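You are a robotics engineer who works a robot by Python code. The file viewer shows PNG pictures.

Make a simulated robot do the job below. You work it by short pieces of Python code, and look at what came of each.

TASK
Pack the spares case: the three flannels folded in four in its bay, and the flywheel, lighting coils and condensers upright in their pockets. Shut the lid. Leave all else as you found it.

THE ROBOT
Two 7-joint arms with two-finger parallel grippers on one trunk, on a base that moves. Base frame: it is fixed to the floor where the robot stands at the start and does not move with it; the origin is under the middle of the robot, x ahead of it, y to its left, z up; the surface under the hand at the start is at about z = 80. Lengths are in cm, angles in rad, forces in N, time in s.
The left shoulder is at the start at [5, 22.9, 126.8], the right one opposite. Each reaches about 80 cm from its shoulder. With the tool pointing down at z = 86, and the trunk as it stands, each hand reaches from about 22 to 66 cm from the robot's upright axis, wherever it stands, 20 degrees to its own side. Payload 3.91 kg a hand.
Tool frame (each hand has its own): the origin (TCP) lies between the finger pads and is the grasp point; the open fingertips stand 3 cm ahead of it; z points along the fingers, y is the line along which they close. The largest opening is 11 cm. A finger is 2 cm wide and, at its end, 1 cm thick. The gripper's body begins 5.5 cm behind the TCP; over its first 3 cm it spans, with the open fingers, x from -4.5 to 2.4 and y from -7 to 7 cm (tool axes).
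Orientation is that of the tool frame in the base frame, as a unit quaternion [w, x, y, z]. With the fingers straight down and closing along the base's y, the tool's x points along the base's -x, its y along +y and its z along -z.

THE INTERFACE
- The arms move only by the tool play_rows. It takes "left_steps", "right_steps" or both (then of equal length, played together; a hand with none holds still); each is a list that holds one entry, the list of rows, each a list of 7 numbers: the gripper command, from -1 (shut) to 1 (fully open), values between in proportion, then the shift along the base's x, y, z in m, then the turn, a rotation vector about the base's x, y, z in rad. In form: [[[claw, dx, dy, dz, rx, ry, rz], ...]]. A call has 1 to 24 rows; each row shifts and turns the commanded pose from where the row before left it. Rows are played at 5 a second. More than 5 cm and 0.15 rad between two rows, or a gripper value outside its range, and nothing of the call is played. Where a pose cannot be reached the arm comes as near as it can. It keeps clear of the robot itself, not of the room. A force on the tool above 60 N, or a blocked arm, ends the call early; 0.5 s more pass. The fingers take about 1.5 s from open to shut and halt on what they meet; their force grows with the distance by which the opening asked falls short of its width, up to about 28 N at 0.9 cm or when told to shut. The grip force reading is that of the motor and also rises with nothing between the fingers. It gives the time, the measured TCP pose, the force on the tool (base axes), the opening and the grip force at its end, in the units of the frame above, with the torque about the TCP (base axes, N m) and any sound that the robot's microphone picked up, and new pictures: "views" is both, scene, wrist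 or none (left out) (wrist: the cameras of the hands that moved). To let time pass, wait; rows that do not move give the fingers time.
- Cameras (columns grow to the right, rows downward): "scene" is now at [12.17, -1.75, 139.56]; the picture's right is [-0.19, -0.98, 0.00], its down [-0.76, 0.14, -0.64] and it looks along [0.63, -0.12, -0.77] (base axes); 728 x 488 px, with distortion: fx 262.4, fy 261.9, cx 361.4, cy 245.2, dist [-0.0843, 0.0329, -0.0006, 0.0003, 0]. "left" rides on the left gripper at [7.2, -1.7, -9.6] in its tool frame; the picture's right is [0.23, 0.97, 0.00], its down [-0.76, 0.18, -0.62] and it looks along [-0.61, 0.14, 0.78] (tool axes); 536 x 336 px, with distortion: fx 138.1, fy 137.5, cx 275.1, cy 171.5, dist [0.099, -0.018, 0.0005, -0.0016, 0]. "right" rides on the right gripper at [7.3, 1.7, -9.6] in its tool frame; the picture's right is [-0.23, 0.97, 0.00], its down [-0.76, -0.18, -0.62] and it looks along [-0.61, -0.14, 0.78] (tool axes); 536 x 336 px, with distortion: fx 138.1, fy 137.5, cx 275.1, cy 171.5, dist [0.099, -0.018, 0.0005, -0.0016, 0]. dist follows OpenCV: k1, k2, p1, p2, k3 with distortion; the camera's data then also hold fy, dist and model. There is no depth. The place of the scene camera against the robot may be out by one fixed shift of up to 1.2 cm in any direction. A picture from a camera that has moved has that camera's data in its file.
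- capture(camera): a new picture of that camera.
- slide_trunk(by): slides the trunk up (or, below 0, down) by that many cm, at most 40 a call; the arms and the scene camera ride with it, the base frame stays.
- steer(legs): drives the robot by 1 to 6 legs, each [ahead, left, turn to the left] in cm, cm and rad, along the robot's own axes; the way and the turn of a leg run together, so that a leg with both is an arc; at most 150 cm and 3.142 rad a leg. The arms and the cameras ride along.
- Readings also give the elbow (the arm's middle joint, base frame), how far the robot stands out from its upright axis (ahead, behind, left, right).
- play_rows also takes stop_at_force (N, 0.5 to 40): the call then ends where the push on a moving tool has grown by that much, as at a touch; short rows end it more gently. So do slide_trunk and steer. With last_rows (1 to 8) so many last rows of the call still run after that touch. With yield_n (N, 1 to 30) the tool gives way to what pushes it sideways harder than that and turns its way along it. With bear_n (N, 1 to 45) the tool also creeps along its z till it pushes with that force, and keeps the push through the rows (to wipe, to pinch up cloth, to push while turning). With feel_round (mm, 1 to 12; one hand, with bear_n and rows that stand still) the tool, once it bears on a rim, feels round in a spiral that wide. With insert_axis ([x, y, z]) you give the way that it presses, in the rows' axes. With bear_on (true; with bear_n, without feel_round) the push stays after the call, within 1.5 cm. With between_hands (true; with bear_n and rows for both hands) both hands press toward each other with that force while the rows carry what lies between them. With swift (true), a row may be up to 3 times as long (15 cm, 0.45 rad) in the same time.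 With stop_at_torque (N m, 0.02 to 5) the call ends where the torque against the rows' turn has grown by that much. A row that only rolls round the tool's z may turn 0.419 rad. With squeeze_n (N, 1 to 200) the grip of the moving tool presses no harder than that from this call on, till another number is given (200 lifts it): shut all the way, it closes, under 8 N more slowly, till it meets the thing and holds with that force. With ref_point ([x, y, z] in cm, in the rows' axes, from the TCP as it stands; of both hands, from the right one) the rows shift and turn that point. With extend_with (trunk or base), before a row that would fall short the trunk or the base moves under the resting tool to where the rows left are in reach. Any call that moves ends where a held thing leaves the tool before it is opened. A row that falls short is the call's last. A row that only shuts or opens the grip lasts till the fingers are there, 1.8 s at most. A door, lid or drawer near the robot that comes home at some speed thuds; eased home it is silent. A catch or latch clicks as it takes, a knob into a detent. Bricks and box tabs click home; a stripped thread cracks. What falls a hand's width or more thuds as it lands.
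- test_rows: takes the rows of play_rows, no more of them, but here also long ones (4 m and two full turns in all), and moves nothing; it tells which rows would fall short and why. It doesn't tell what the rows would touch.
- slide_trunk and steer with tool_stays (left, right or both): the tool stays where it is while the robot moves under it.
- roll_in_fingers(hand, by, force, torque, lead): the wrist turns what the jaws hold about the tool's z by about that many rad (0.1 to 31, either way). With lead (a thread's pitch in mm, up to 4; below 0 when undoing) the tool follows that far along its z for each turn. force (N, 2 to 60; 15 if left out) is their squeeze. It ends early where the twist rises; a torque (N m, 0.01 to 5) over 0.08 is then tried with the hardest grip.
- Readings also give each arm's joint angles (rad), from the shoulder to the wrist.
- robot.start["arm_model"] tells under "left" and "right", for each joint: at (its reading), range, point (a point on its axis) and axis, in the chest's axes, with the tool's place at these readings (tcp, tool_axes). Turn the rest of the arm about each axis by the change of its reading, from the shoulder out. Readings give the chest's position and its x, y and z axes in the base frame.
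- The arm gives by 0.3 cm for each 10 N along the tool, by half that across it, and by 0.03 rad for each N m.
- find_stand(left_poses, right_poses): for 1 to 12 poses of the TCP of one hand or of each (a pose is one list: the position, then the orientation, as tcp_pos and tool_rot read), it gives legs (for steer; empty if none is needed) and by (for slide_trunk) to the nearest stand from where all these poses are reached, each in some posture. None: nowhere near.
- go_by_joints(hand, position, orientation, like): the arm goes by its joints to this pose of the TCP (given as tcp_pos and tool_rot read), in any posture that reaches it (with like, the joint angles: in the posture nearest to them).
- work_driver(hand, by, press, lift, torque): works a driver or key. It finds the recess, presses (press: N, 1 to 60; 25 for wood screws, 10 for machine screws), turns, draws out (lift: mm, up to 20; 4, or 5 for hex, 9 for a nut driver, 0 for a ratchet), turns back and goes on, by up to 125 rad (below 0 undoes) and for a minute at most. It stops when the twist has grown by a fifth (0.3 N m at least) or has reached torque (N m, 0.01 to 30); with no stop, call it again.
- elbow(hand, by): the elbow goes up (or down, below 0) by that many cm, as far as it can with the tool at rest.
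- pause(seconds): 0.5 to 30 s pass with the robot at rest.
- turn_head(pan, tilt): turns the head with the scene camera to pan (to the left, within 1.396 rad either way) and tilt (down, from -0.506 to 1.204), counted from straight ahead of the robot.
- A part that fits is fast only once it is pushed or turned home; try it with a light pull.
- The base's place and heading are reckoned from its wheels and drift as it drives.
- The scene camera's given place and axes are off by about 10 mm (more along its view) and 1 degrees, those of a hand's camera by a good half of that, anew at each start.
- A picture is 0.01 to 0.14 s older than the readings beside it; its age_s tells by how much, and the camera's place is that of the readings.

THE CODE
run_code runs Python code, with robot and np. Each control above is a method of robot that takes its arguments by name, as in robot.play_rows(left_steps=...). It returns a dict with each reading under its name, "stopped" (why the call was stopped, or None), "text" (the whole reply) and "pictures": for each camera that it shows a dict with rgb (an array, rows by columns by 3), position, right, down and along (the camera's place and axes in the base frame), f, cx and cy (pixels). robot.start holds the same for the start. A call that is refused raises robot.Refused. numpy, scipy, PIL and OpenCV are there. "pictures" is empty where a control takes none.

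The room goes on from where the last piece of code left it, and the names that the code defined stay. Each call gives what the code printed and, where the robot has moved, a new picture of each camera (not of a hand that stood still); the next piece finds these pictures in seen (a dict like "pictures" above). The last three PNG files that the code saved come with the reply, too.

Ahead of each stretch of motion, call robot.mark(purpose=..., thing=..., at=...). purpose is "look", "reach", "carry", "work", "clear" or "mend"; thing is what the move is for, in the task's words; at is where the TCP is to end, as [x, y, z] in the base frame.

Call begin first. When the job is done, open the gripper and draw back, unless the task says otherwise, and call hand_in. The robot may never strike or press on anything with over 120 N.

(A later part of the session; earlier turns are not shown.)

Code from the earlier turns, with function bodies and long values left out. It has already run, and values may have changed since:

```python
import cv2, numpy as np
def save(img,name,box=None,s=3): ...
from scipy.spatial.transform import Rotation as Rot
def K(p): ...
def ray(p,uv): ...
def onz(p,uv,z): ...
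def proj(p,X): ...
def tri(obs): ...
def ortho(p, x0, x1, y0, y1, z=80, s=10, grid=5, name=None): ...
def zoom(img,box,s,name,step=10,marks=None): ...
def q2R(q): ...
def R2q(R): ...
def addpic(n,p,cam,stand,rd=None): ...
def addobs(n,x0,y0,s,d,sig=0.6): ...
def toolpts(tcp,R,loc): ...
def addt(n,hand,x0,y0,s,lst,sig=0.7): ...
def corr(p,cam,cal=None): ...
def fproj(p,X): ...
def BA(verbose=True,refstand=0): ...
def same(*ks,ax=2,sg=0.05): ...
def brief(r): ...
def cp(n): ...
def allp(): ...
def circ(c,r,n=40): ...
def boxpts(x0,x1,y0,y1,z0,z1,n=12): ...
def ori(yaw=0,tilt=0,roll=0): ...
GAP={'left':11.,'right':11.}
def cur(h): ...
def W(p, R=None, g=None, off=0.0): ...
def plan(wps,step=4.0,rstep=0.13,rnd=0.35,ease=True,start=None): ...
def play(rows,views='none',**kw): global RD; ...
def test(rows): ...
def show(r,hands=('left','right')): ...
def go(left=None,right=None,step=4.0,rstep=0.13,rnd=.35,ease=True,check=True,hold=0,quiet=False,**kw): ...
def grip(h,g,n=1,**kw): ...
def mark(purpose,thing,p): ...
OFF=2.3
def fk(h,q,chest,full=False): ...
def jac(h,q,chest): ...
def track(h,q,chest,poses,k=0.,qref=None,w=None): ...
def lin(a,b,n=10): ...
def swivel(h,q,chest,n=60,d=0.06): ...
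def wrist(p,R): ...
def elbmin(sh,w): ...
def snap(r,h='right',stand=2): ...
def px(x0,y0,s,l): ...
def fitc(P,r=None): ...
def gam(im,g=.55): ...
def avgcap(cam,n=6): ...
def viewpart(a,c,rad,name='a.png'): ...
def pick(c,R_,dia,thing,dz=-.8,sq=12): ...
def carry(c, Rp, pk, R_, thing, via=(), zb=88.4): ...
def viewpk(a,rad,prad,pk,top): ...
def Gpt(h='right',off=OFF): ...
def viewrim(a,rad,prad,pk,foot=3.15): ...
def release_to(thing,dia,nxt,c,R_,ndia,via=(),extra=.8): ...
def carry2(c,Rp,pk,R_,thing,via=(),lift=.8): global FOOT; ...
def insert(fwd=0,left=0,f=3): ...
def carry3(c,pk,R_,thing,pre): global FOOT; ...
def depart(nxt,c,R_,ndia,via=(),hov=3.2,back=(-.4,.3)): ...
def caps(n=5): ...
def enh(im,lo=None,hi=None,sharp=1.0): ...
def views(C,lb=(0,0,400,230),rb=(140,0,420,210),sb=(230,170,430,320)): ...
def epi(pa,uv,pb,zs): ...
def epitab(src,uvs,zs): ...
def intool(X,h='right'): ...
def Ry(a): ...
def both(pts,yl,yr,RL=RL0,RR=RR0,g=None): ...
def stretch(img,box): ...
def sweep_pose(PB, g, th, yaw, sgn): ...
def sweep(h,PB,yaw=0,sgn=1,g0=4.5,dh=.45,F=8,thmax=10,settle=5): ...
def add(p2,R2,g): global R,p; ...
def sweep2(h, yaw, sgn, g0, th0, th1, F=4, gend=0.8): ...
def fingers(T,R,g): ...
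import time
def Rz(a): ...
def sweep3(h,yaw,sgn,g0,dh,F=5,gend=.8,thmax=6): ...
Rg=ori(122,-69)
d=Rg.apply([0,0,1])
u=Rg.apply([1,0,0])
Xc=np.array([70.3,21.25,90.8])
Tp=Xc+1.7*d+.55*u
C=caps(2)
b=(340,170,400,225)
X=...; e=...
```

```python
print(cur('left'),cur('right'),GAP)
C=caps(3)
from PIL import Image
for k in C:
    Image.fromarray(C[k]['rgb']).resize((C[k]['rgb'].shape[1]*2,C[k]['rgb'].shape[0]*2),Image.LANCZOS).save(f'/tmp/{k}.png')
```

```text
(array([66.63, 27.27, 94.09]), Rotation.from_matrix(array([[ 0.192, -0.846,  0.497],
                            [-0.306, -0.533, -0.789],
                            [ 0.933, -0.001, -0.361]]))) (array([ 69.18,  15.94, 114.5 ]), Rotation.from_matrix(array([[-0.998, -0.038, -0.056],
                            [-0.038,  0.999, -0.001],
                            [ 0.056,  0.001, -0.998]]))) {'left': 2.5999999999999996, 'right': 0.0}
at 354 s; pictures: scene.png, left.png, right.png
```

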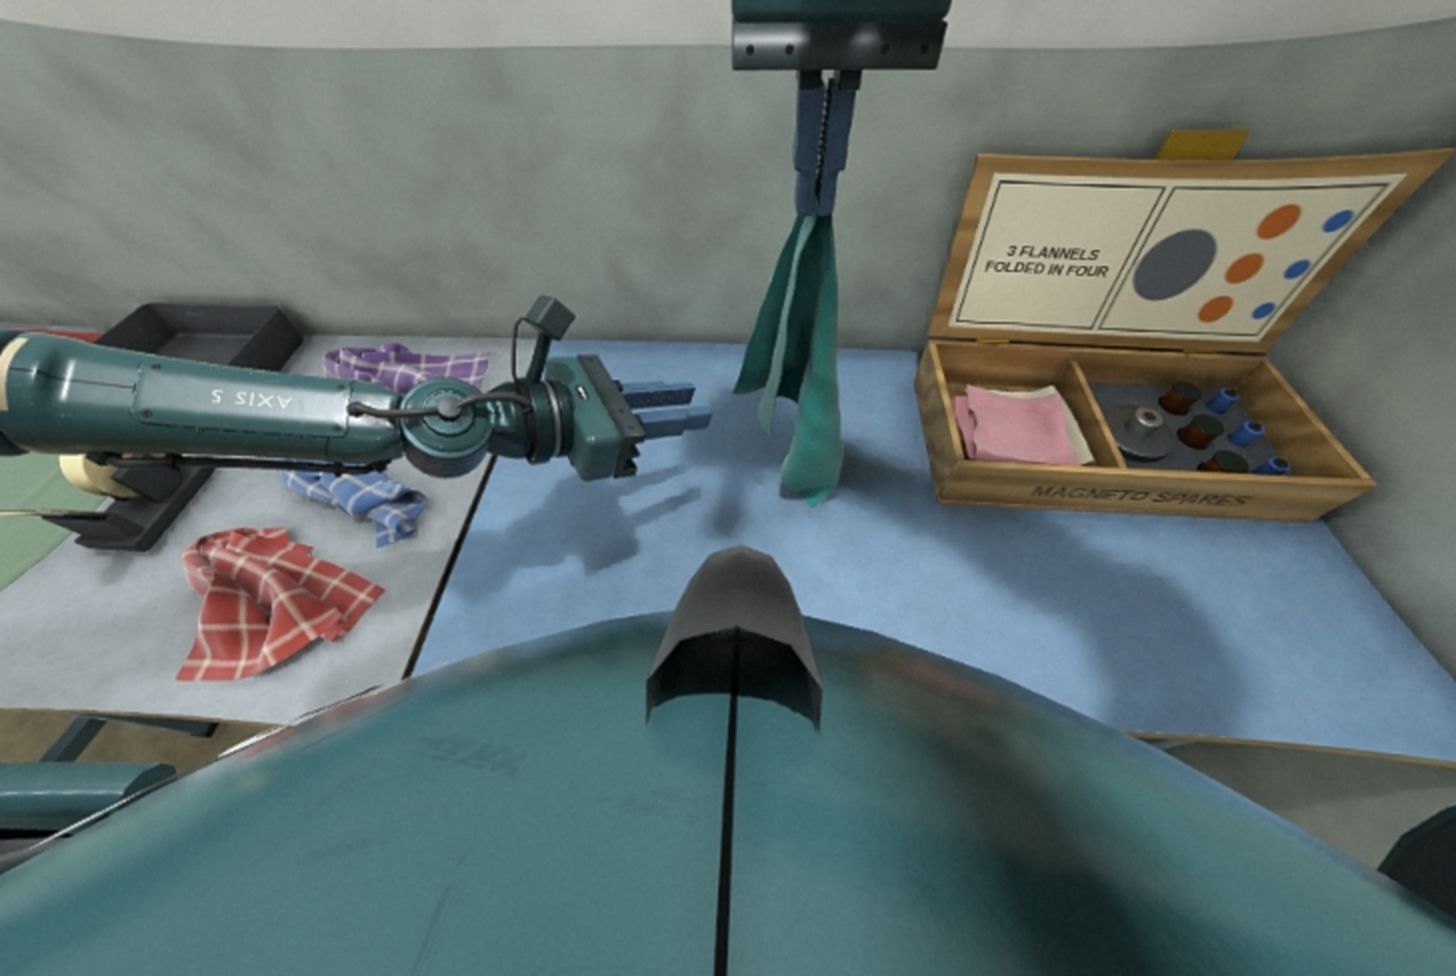

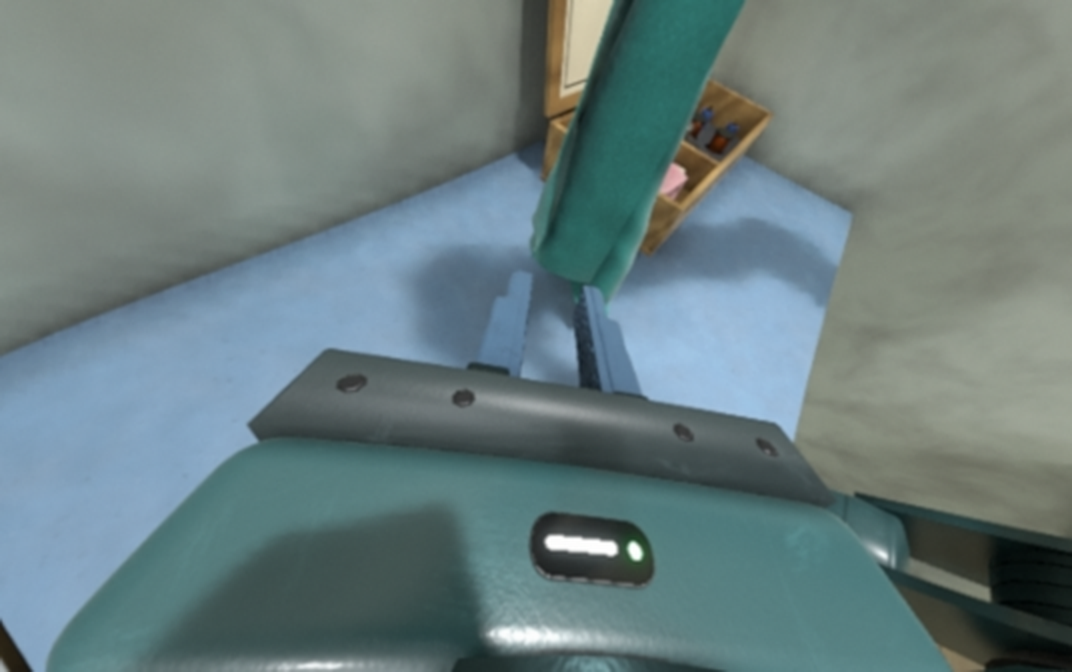

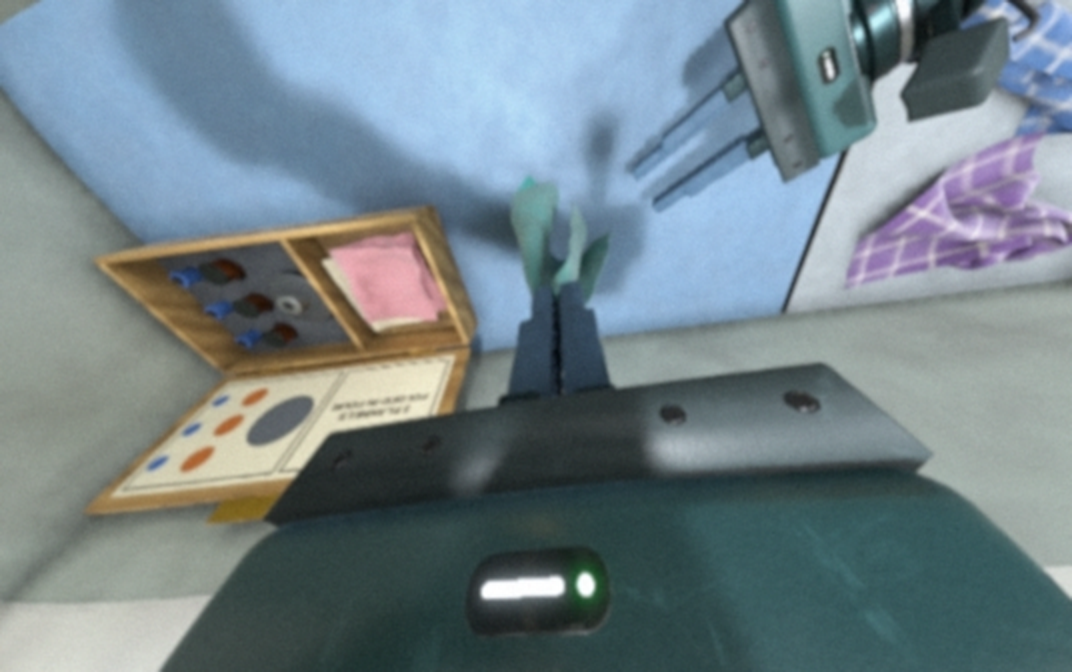

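```python
corner=np.array([71.6,21.6,91.5])
tips=corner+1.8*d+0.55*u
print(tips,intool(corner,'left'))
yv=Rg.apply([0,1,0])
pts=[corner,tips+1.3*yv,tips-1.3*yv]
for k,box,nm in(('left',(220,60,360,180),'a.png'),('right',(240,60,360,160),'b.png'),('scene',(320,160,440,260),'c.png')):
    m=[tuple(np.ravel(fproj(C[k],p))) for p in pts];print(k,np.round(m,1))
    zoom(enh(C[k]['rgb'],sharp=.5),box,9,nm,10,marks=m)
```

```text
[72.595 20.008 91.368] [ 0.271 -1.185  7.879]
left [[267.9 126.2]
 [278.5 119.6]
 [260.  115. ]]
right [[306.9 115.6]
 [296.4 117. ]
 [303.2 125.7]]
scene [[366.4 195.4]
 [377.7 196.5]
 [371.2 188.9]]
at 354 s; pictures: a.png, b.png, c.png
```

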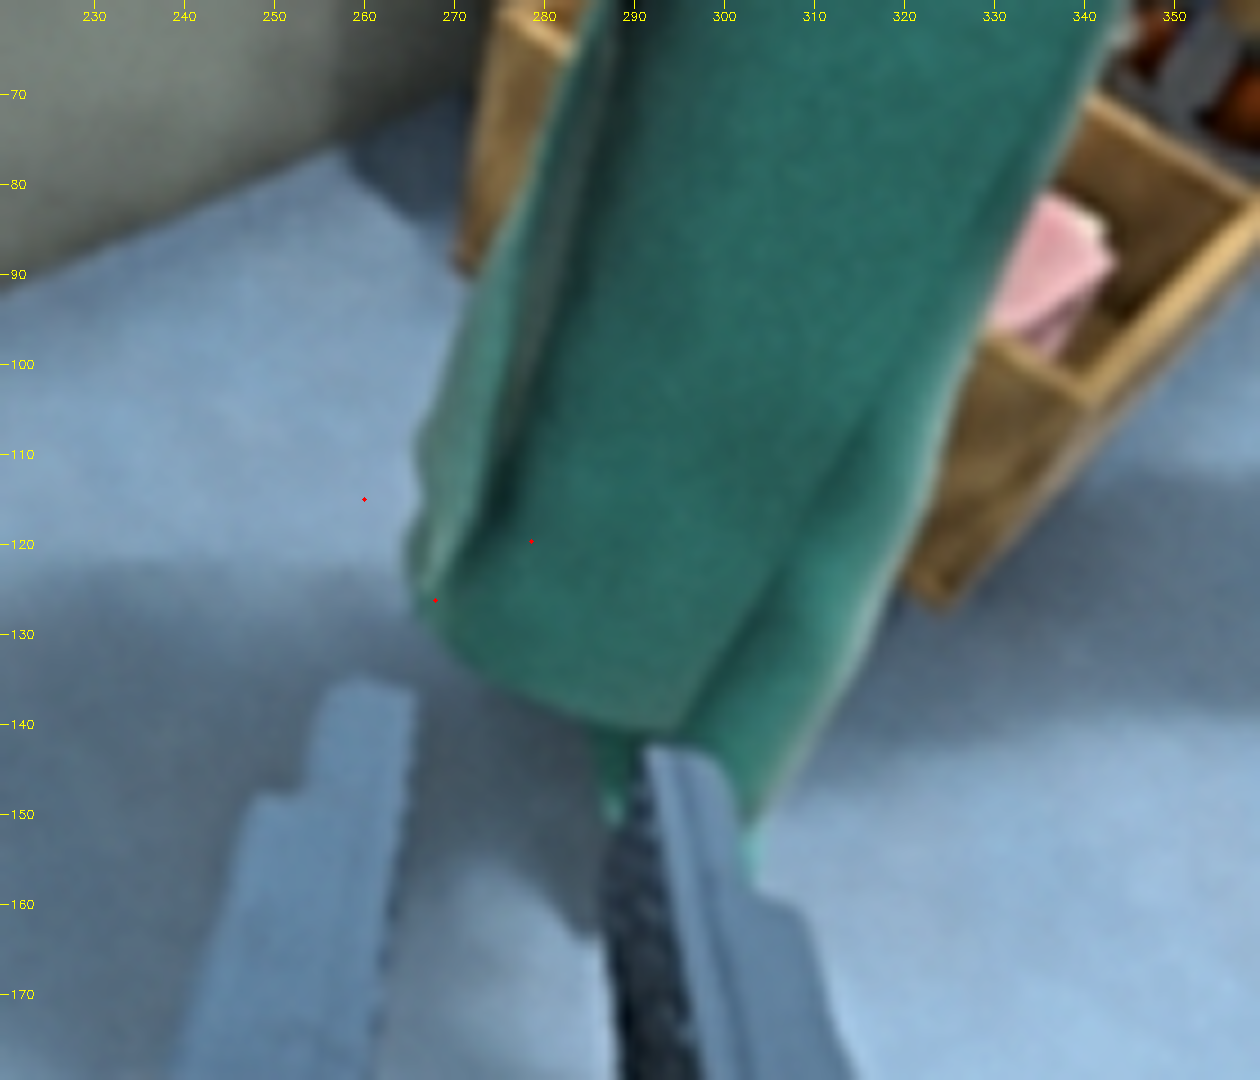

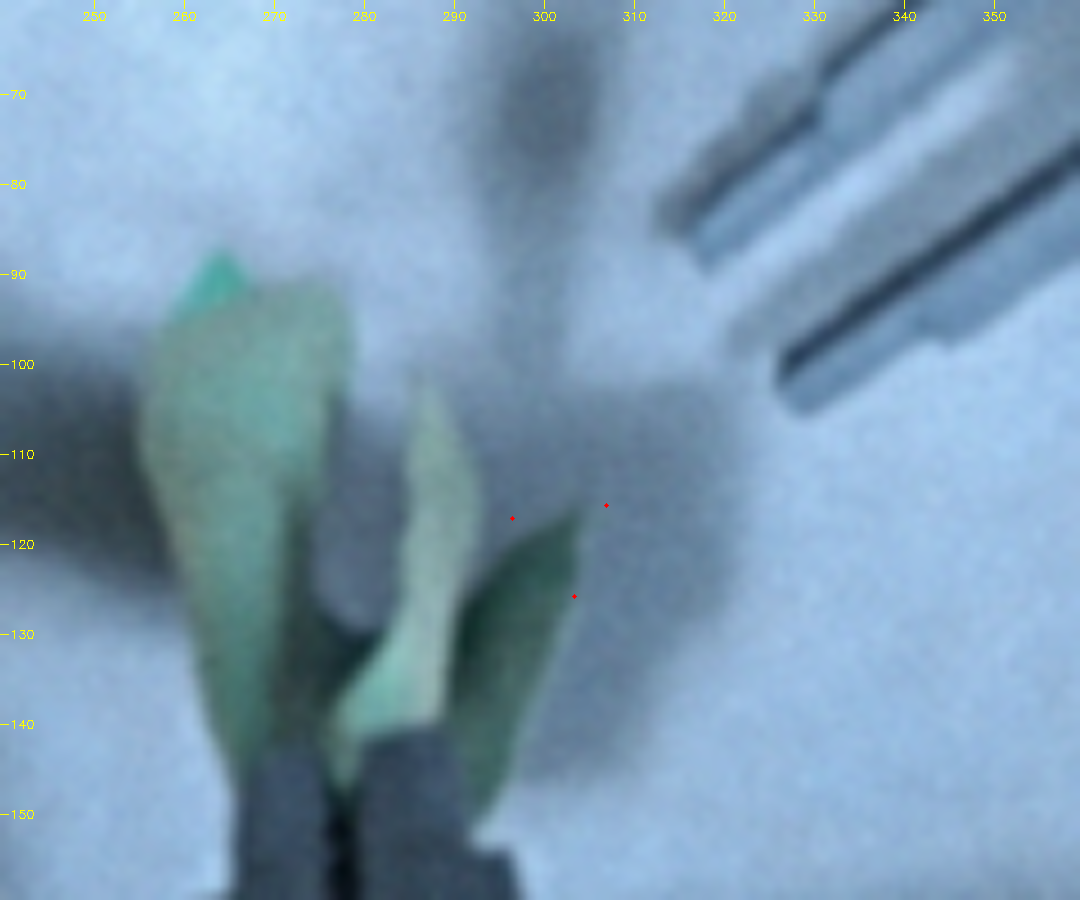

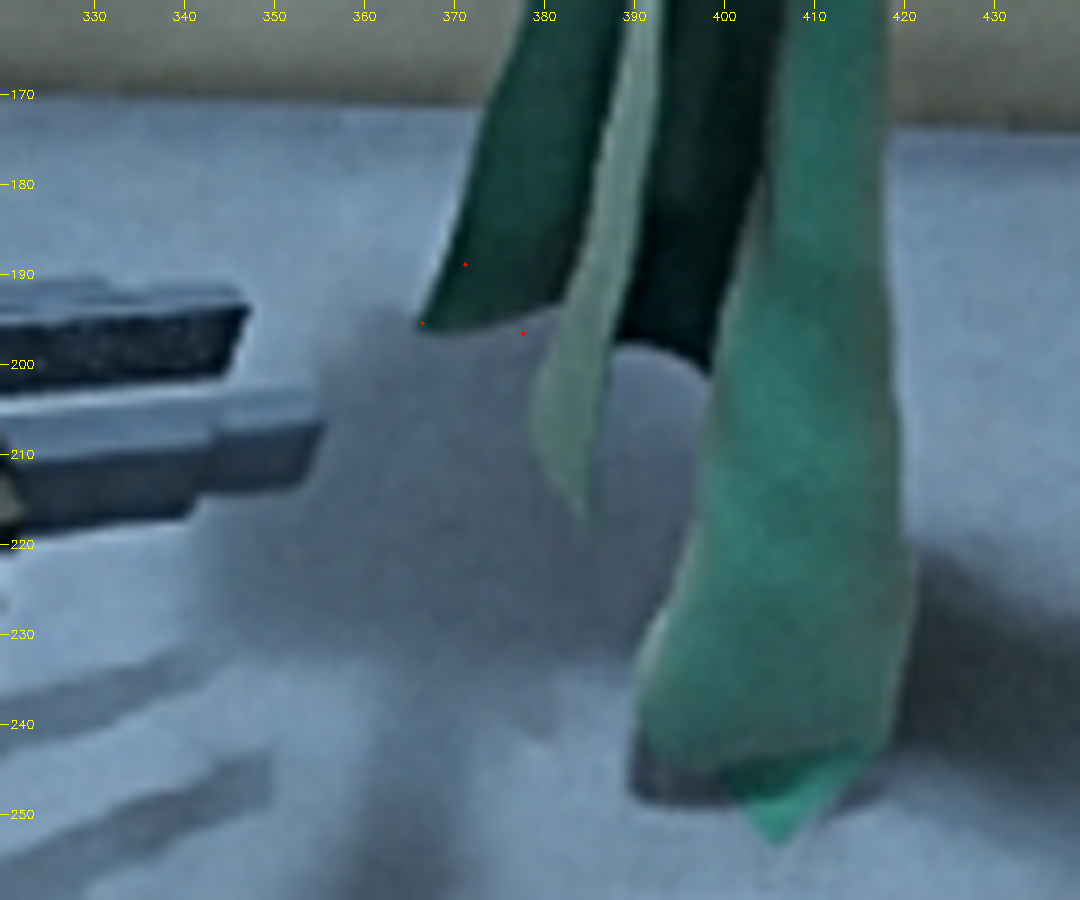

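```python
mark('reach','green flannel',tips-3*d)
r=go(left=[W(tips-3.0*d,Rg,2.6,3),W(tips,Rg,2.6,3)],step=2.0)
time.sleep(0.5)
C=caps(3)
for k,box,nm in(('left',(220,80,360,200),'a.png'),('right',(240,60,360,160),'b.png'),('scene',(320,160,440,260),'c.png')):
    zoom(enh(C[k]['rgb'],sharp=.5),box,9,nm,10)
```

```text
t 355.2 stopped None
  left [71.09, 22.36, 92.46] [0.277, 0.719, -0.401, 0.496] F [0.4, 0.2, 1.1] gap 2.55 g 0.0 elb [50.87, 61.81, 113.2] q [ 1.46  0.72 -2.02  1.86 -0.71 -0.22 -1.03]
   left joints allow a turn about the tool's z of: [2.618, -6.283] | stands out: [54.0, 30.0, 49.0, 36.0] | chest position: [21.63, 19.89, 116.79] | stops so far: 1
at 356 s; pictures: scene, left, a.png, b.png, c.png
```

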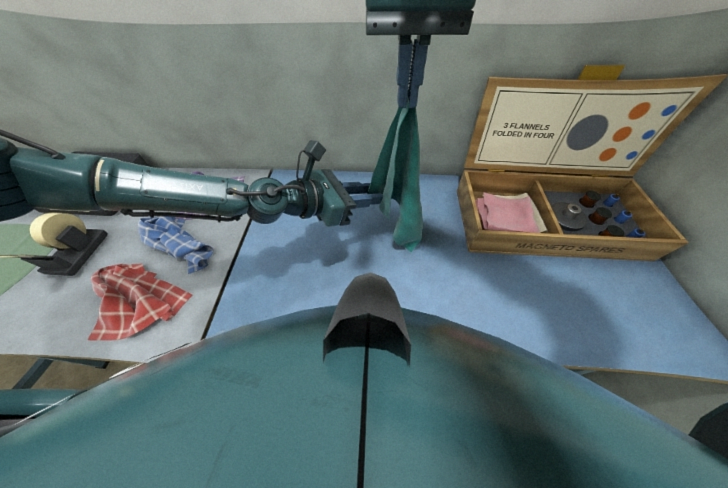

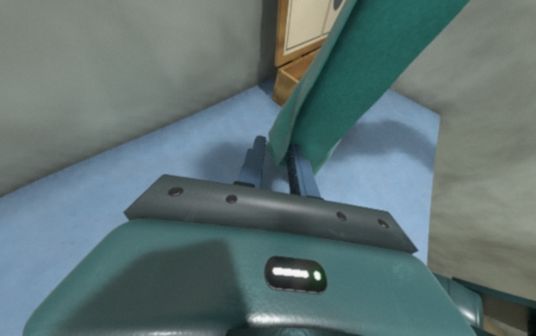

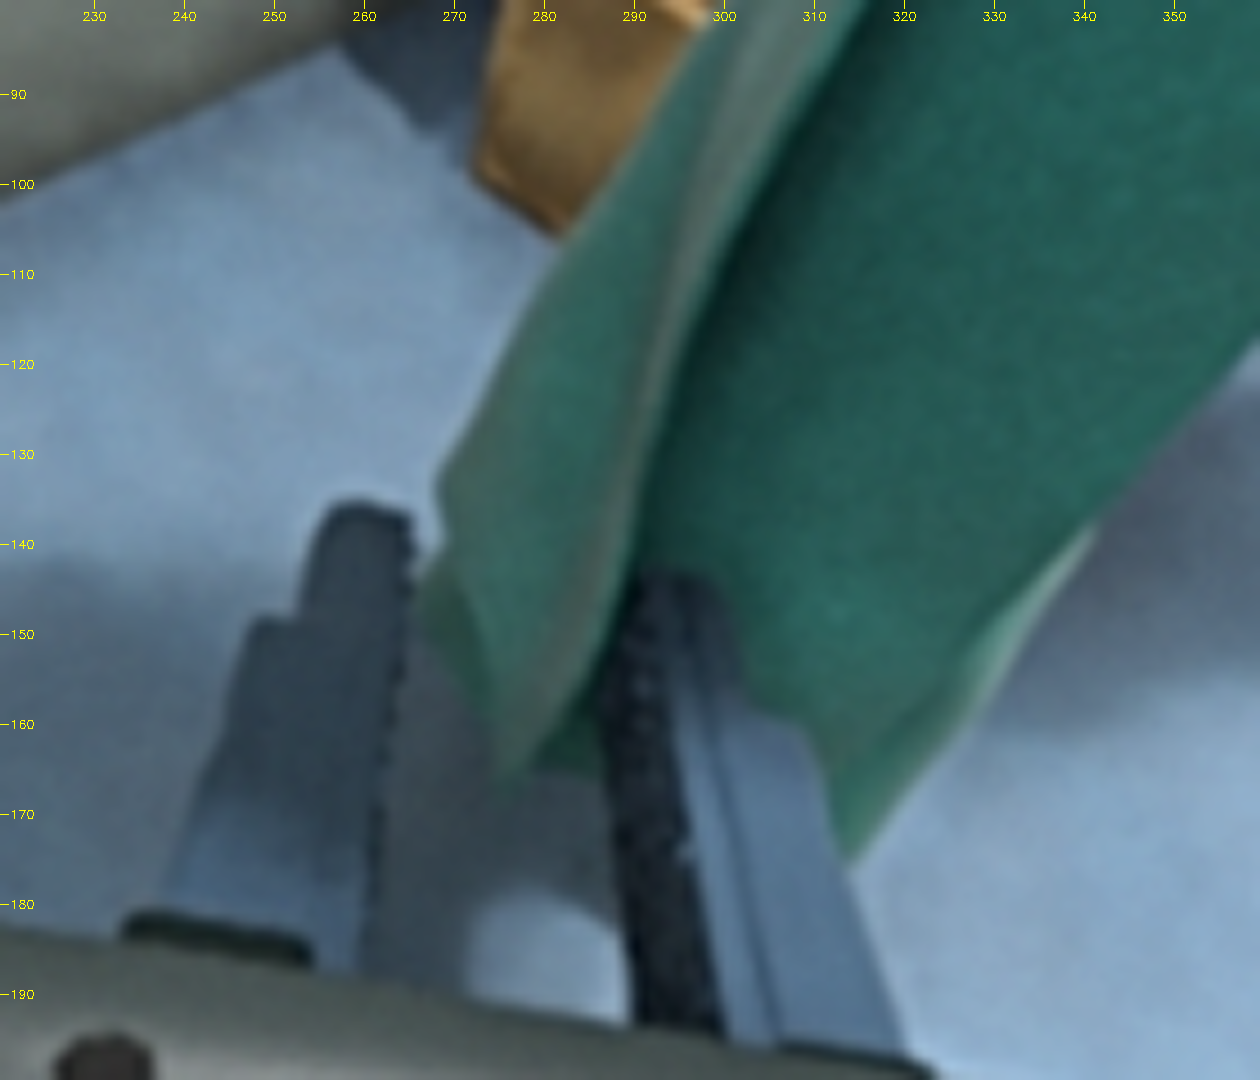

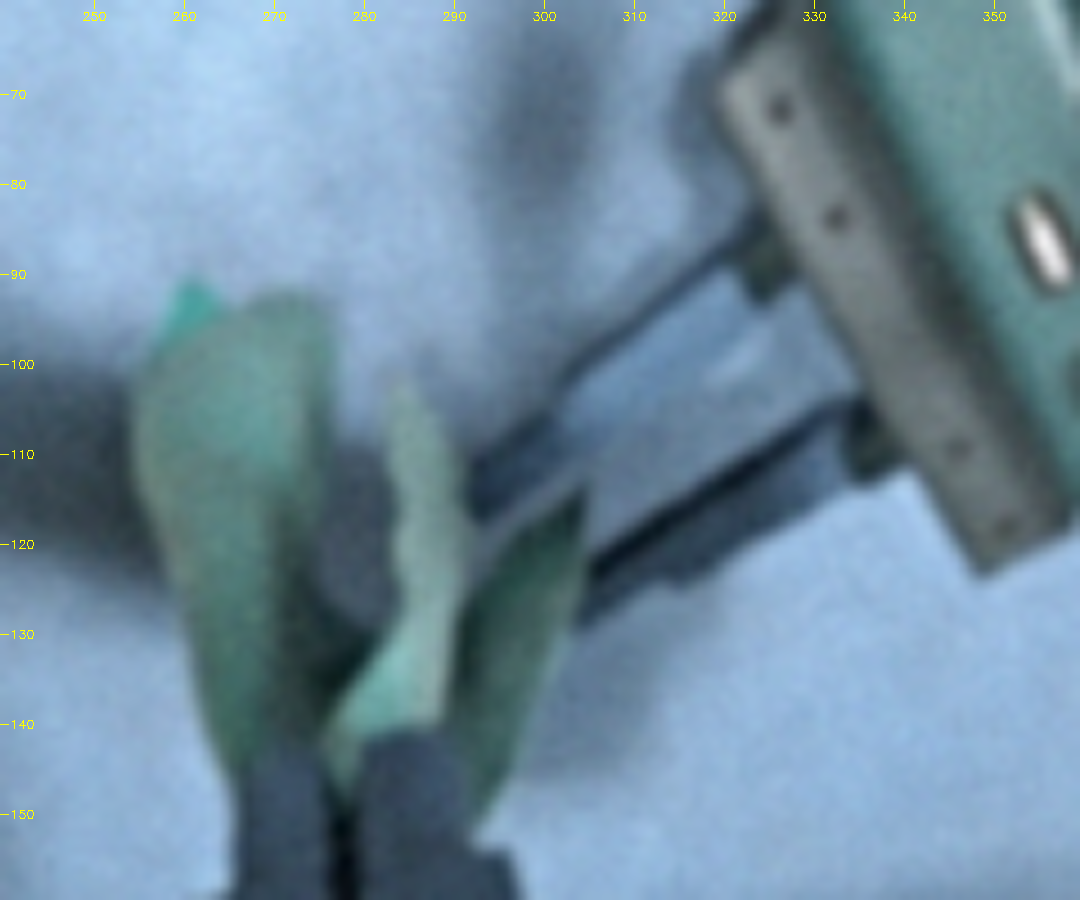

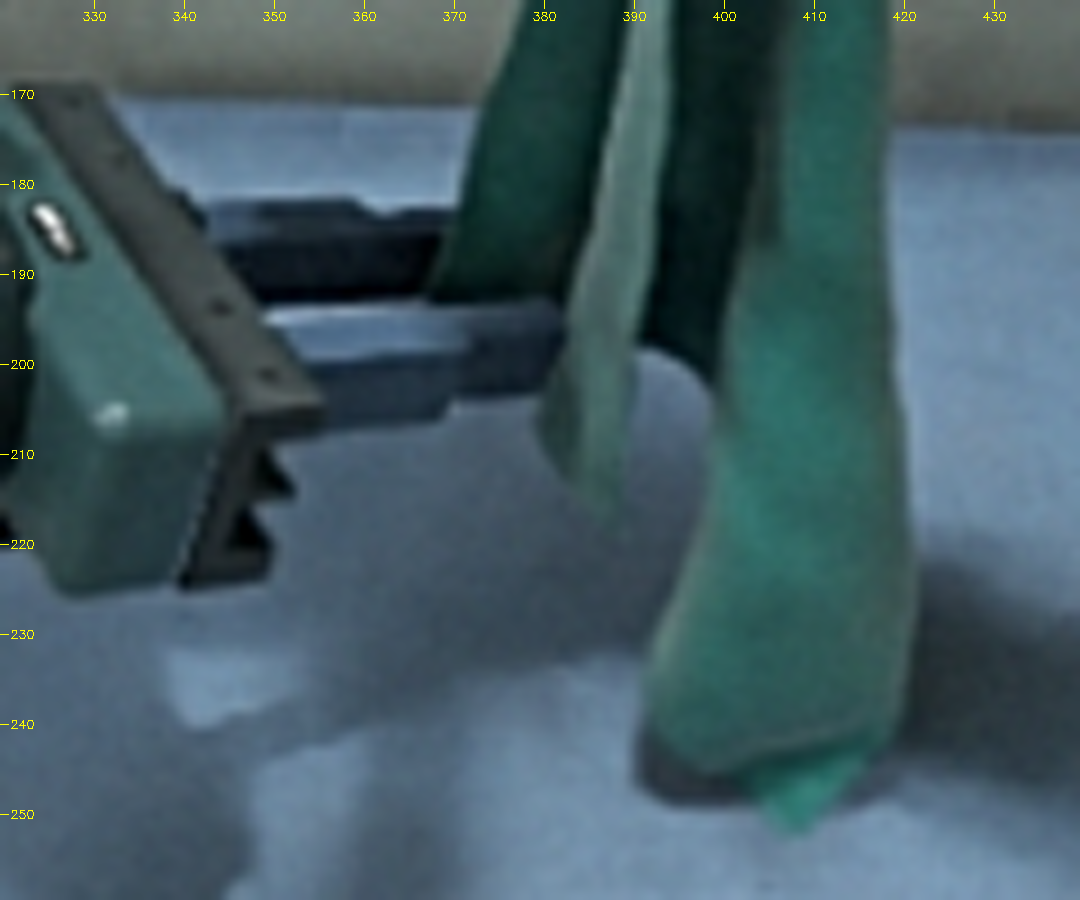

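```python
X=tri([(C['left'],(276,168)),(C['right'],(304.5,113.5))]);print(X)
Xc=X[0] if isinstance(X,tuple) else X
print(intool(Xc,'left'))
```

```text
(array([71.33 , 21.261, 90.319]), [0.05350315835985596, 0.053503158359855967])
[-1.625  0.372  1.752]
at 356 s; pictures: none, as the robot has not moved
```

```python
mark('work','green flannel',cur('left')[0])
r=grip('left',0,3)
C=caps(3)
for k,box,nm in(('left',(220,80,360,200),'a.png'),('right',(240,60,360,160),'b.png'),('scene',(320,160,440,260),'c.png')):
    zoom(enh(C[k]['rgb'],sharp=.5),box,8,nm,10)
print(Gpt('left'),Gpt('right'),np.linalg.norm(Gpt('left')-Gpt('right')))
```

```text
t 357.5 stopped None
  left [71.07, 22.38, 92.47] [0.277, 0.719, -0.401, 0.496] F [0.3, 0.2, 1.1] gap 0.2 g 27.1 elb [50.87, 61.81, 113.2] q [ 1.46  0.72 -2.02  1.86 -0.71 -0.22 -1.03]
   left joints allow a turn about the tool's z of: [2.618, -6.283] | stands out: [54.0, 30.0, 49.0, 36.0] | chest position: [21.62, 19.88, 116.79] | stops so far: 1
[72.199 20.55  91.654] [ 69.051  15.938 112.194] 21.28525882393534
at 358 s; pictures: scene, left, a.png, b.png, c.png
```

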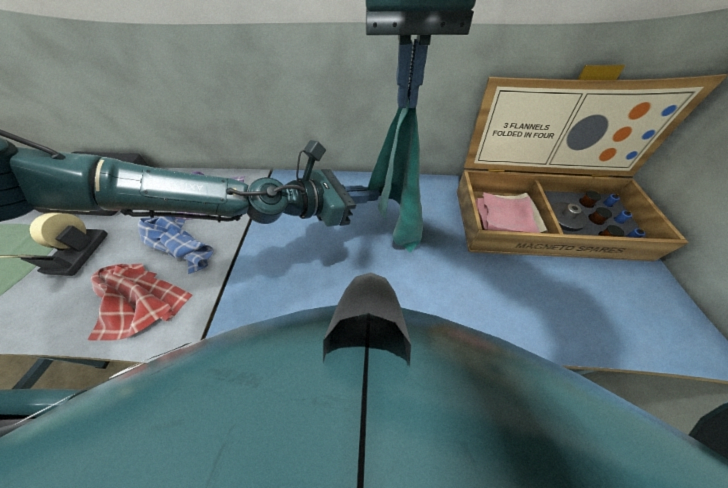

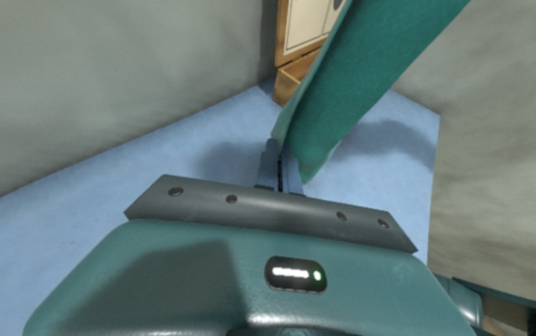

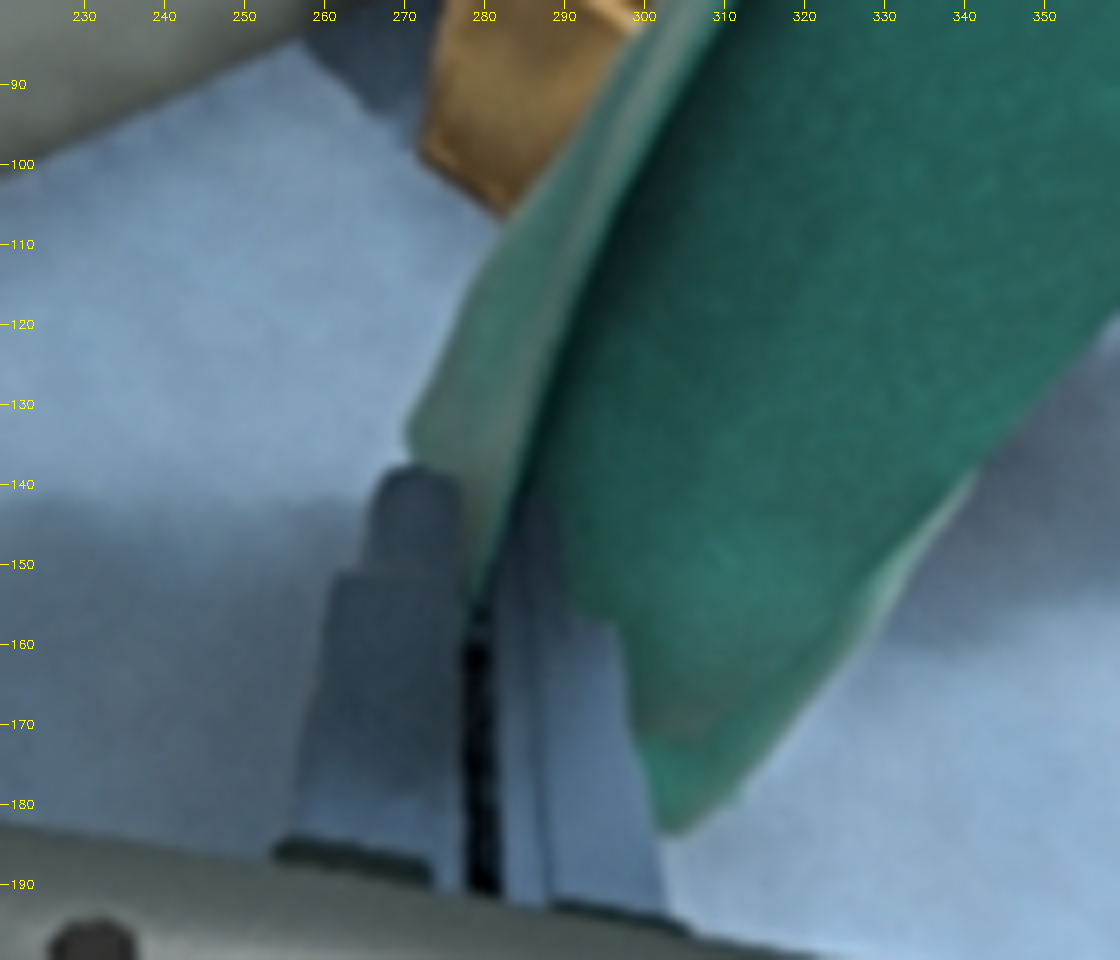

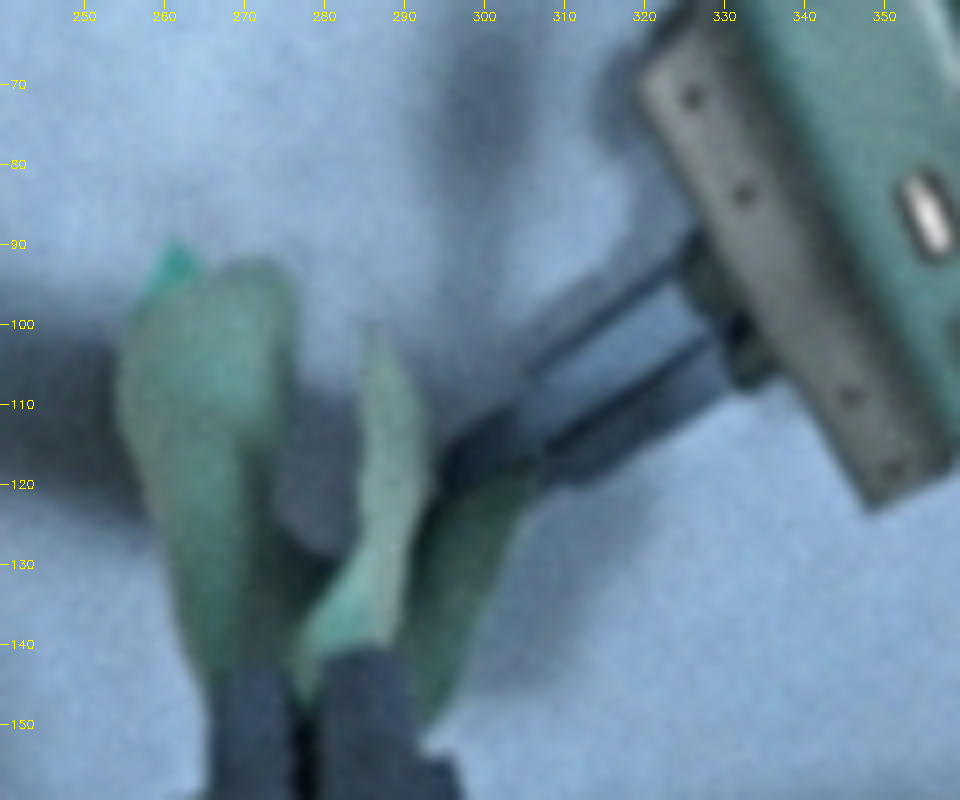

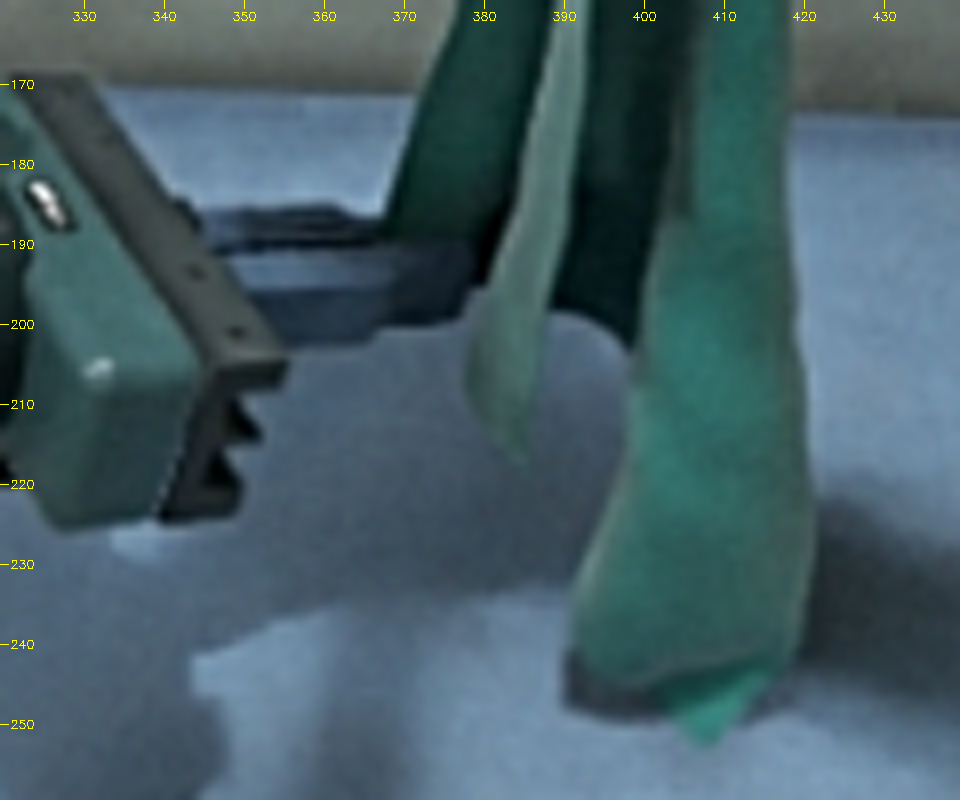

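```python
def arc(pr,rad,phi,dx): 
    v=np.array([dx,np.sin(np.radians(phi)),-np.cos(np.radians(phi))]);return np.array(pr)+rad*v/np.linalg.norm(v)
R1=(69.2,15.3,111.8);R2=(69.6,14.4,110);R3=(70,13.4,106.3)
Lw=[W(arc(R1,20.6,36,.1),ori(112,-50),0,OFF),W(arc(R2,20.6,63,.05),ori(101,-26),0,OFF),W((70,34.8,106.9),ori(90,0),0,OFF)]
Rw=[W(R1,ori(30,-2),0,OFF),W(R2,ori(60,-1),0,OFF),W(R3,ori(90,0),0,OFF)]
rows,end=plan({'left':Lw,'right':Rw},3.0,0.13,.35,True)
print(len(rows['left']),test(rows)[:400])
pl,Rl=cur('left');pr,Rr=cur('right')
for a,b in zip(rows['left'],rows['right']):
    pl=pl+100*np.array(a[1:4]);Rl=Rot.from_rotvec(a[4:])*Rl;pr=pr+100*np.array(b[1:4]);Rr=Rot.from_rotvec(b[4:])*Rr
    gl=pl+Rl.apply([0,0,OFF]);gr=pr+Rr.apply([0,0,OFF])
    print(gl.round(1),gr.round(1),round(np.linalg.norm(gl-gr),1))
```

```text
13 every row is in reach
[72.1 21.4 92.1] [ 69.1  15.9 112.1] 21.0
[71.8 23.2 93.1] [ 69.1  15.7 112. ] 20.6
[71.6 25.  94. ] [ 69.1  15.5 111.9] 20.4
[71.3 26.8 95. ] [ 69.2  15.3 111.8] 20.4
[71.1 28.3 96.2] [ 69.3  15.1 111.5] 20.2
[71.  29.6 97.5] [ 69.4  14.9 111. ] 20.0
[70.8 31.  98.9] [ 69.5  14.7 110.6] 20.1
[ 70.7  32.2 100.3] [ 69.6  14.5 110.1] 20.3
[ 70.5  33.  101.7] [ 69.7  14.2 109.3] 20.3
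[ 70.3  33.6 103.2] [ 69.8  14.  108.4] 20.3
[ 70.2  34.1 104.8] [ 69.9  13.7 107.5] 20.6
[ 70.   34.6 106.3] [ 70.   13.5 106.6] 21.1
[ 70.   34.8 106.9] [ 70.   13.4 106.3] 21.4
at 358 s; pictures: scene
```

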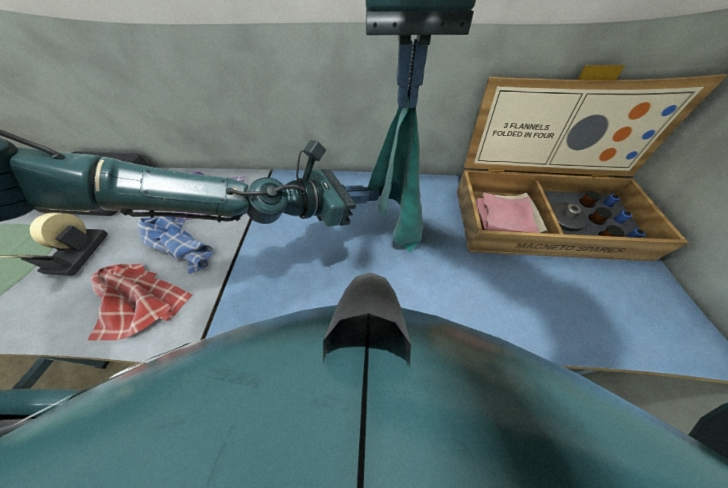

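```python
mark('work','green flannel',Lw[-1][0])
r=go(left=Lw,right=Rw,step=2.6,rstep=.11)
time.sleep(2)
C=caps(3)
views(C,lb=(100,0,440,200),rb=(100,0,440,200),sb=(220,80,480,280))
```

```text
t 361.9 stopped None
  left [70.04, 34.81, 109.26] [-0.002, 0.708, -0.706, 0.001] F [0.6, 0.3, 0.5] gap 0.2 g 27.7 elb [49.12, 55.79, 133.8] q [ 2.26  0.49 -2.19  1.6  -0.97  1.35 -0.72]
  right [69.96, 13.43, 108.59] [-0.001, -0.706, 0.708, 0.003] F [0.2, 0.1, 0.1] gap 0.25 g 24.6 elb [55.18, -12.61, 124.3] q [ 1.83  0.38 -1.59  1.48  1.81 -1.67 -0.45]
   left joints allow a turn about the tool's z of: [2.443, -3.84] | right joints allow a turn about the tool's z of: [3.84, -2.443] | stands out: [54.0, 30.0, 43.0, 38.0] | chest position: [21.62, 19.89, 116.78] | stops so far: 1
at 363 s; pictures: scene, right, left, a.png, b.png, c.png
```

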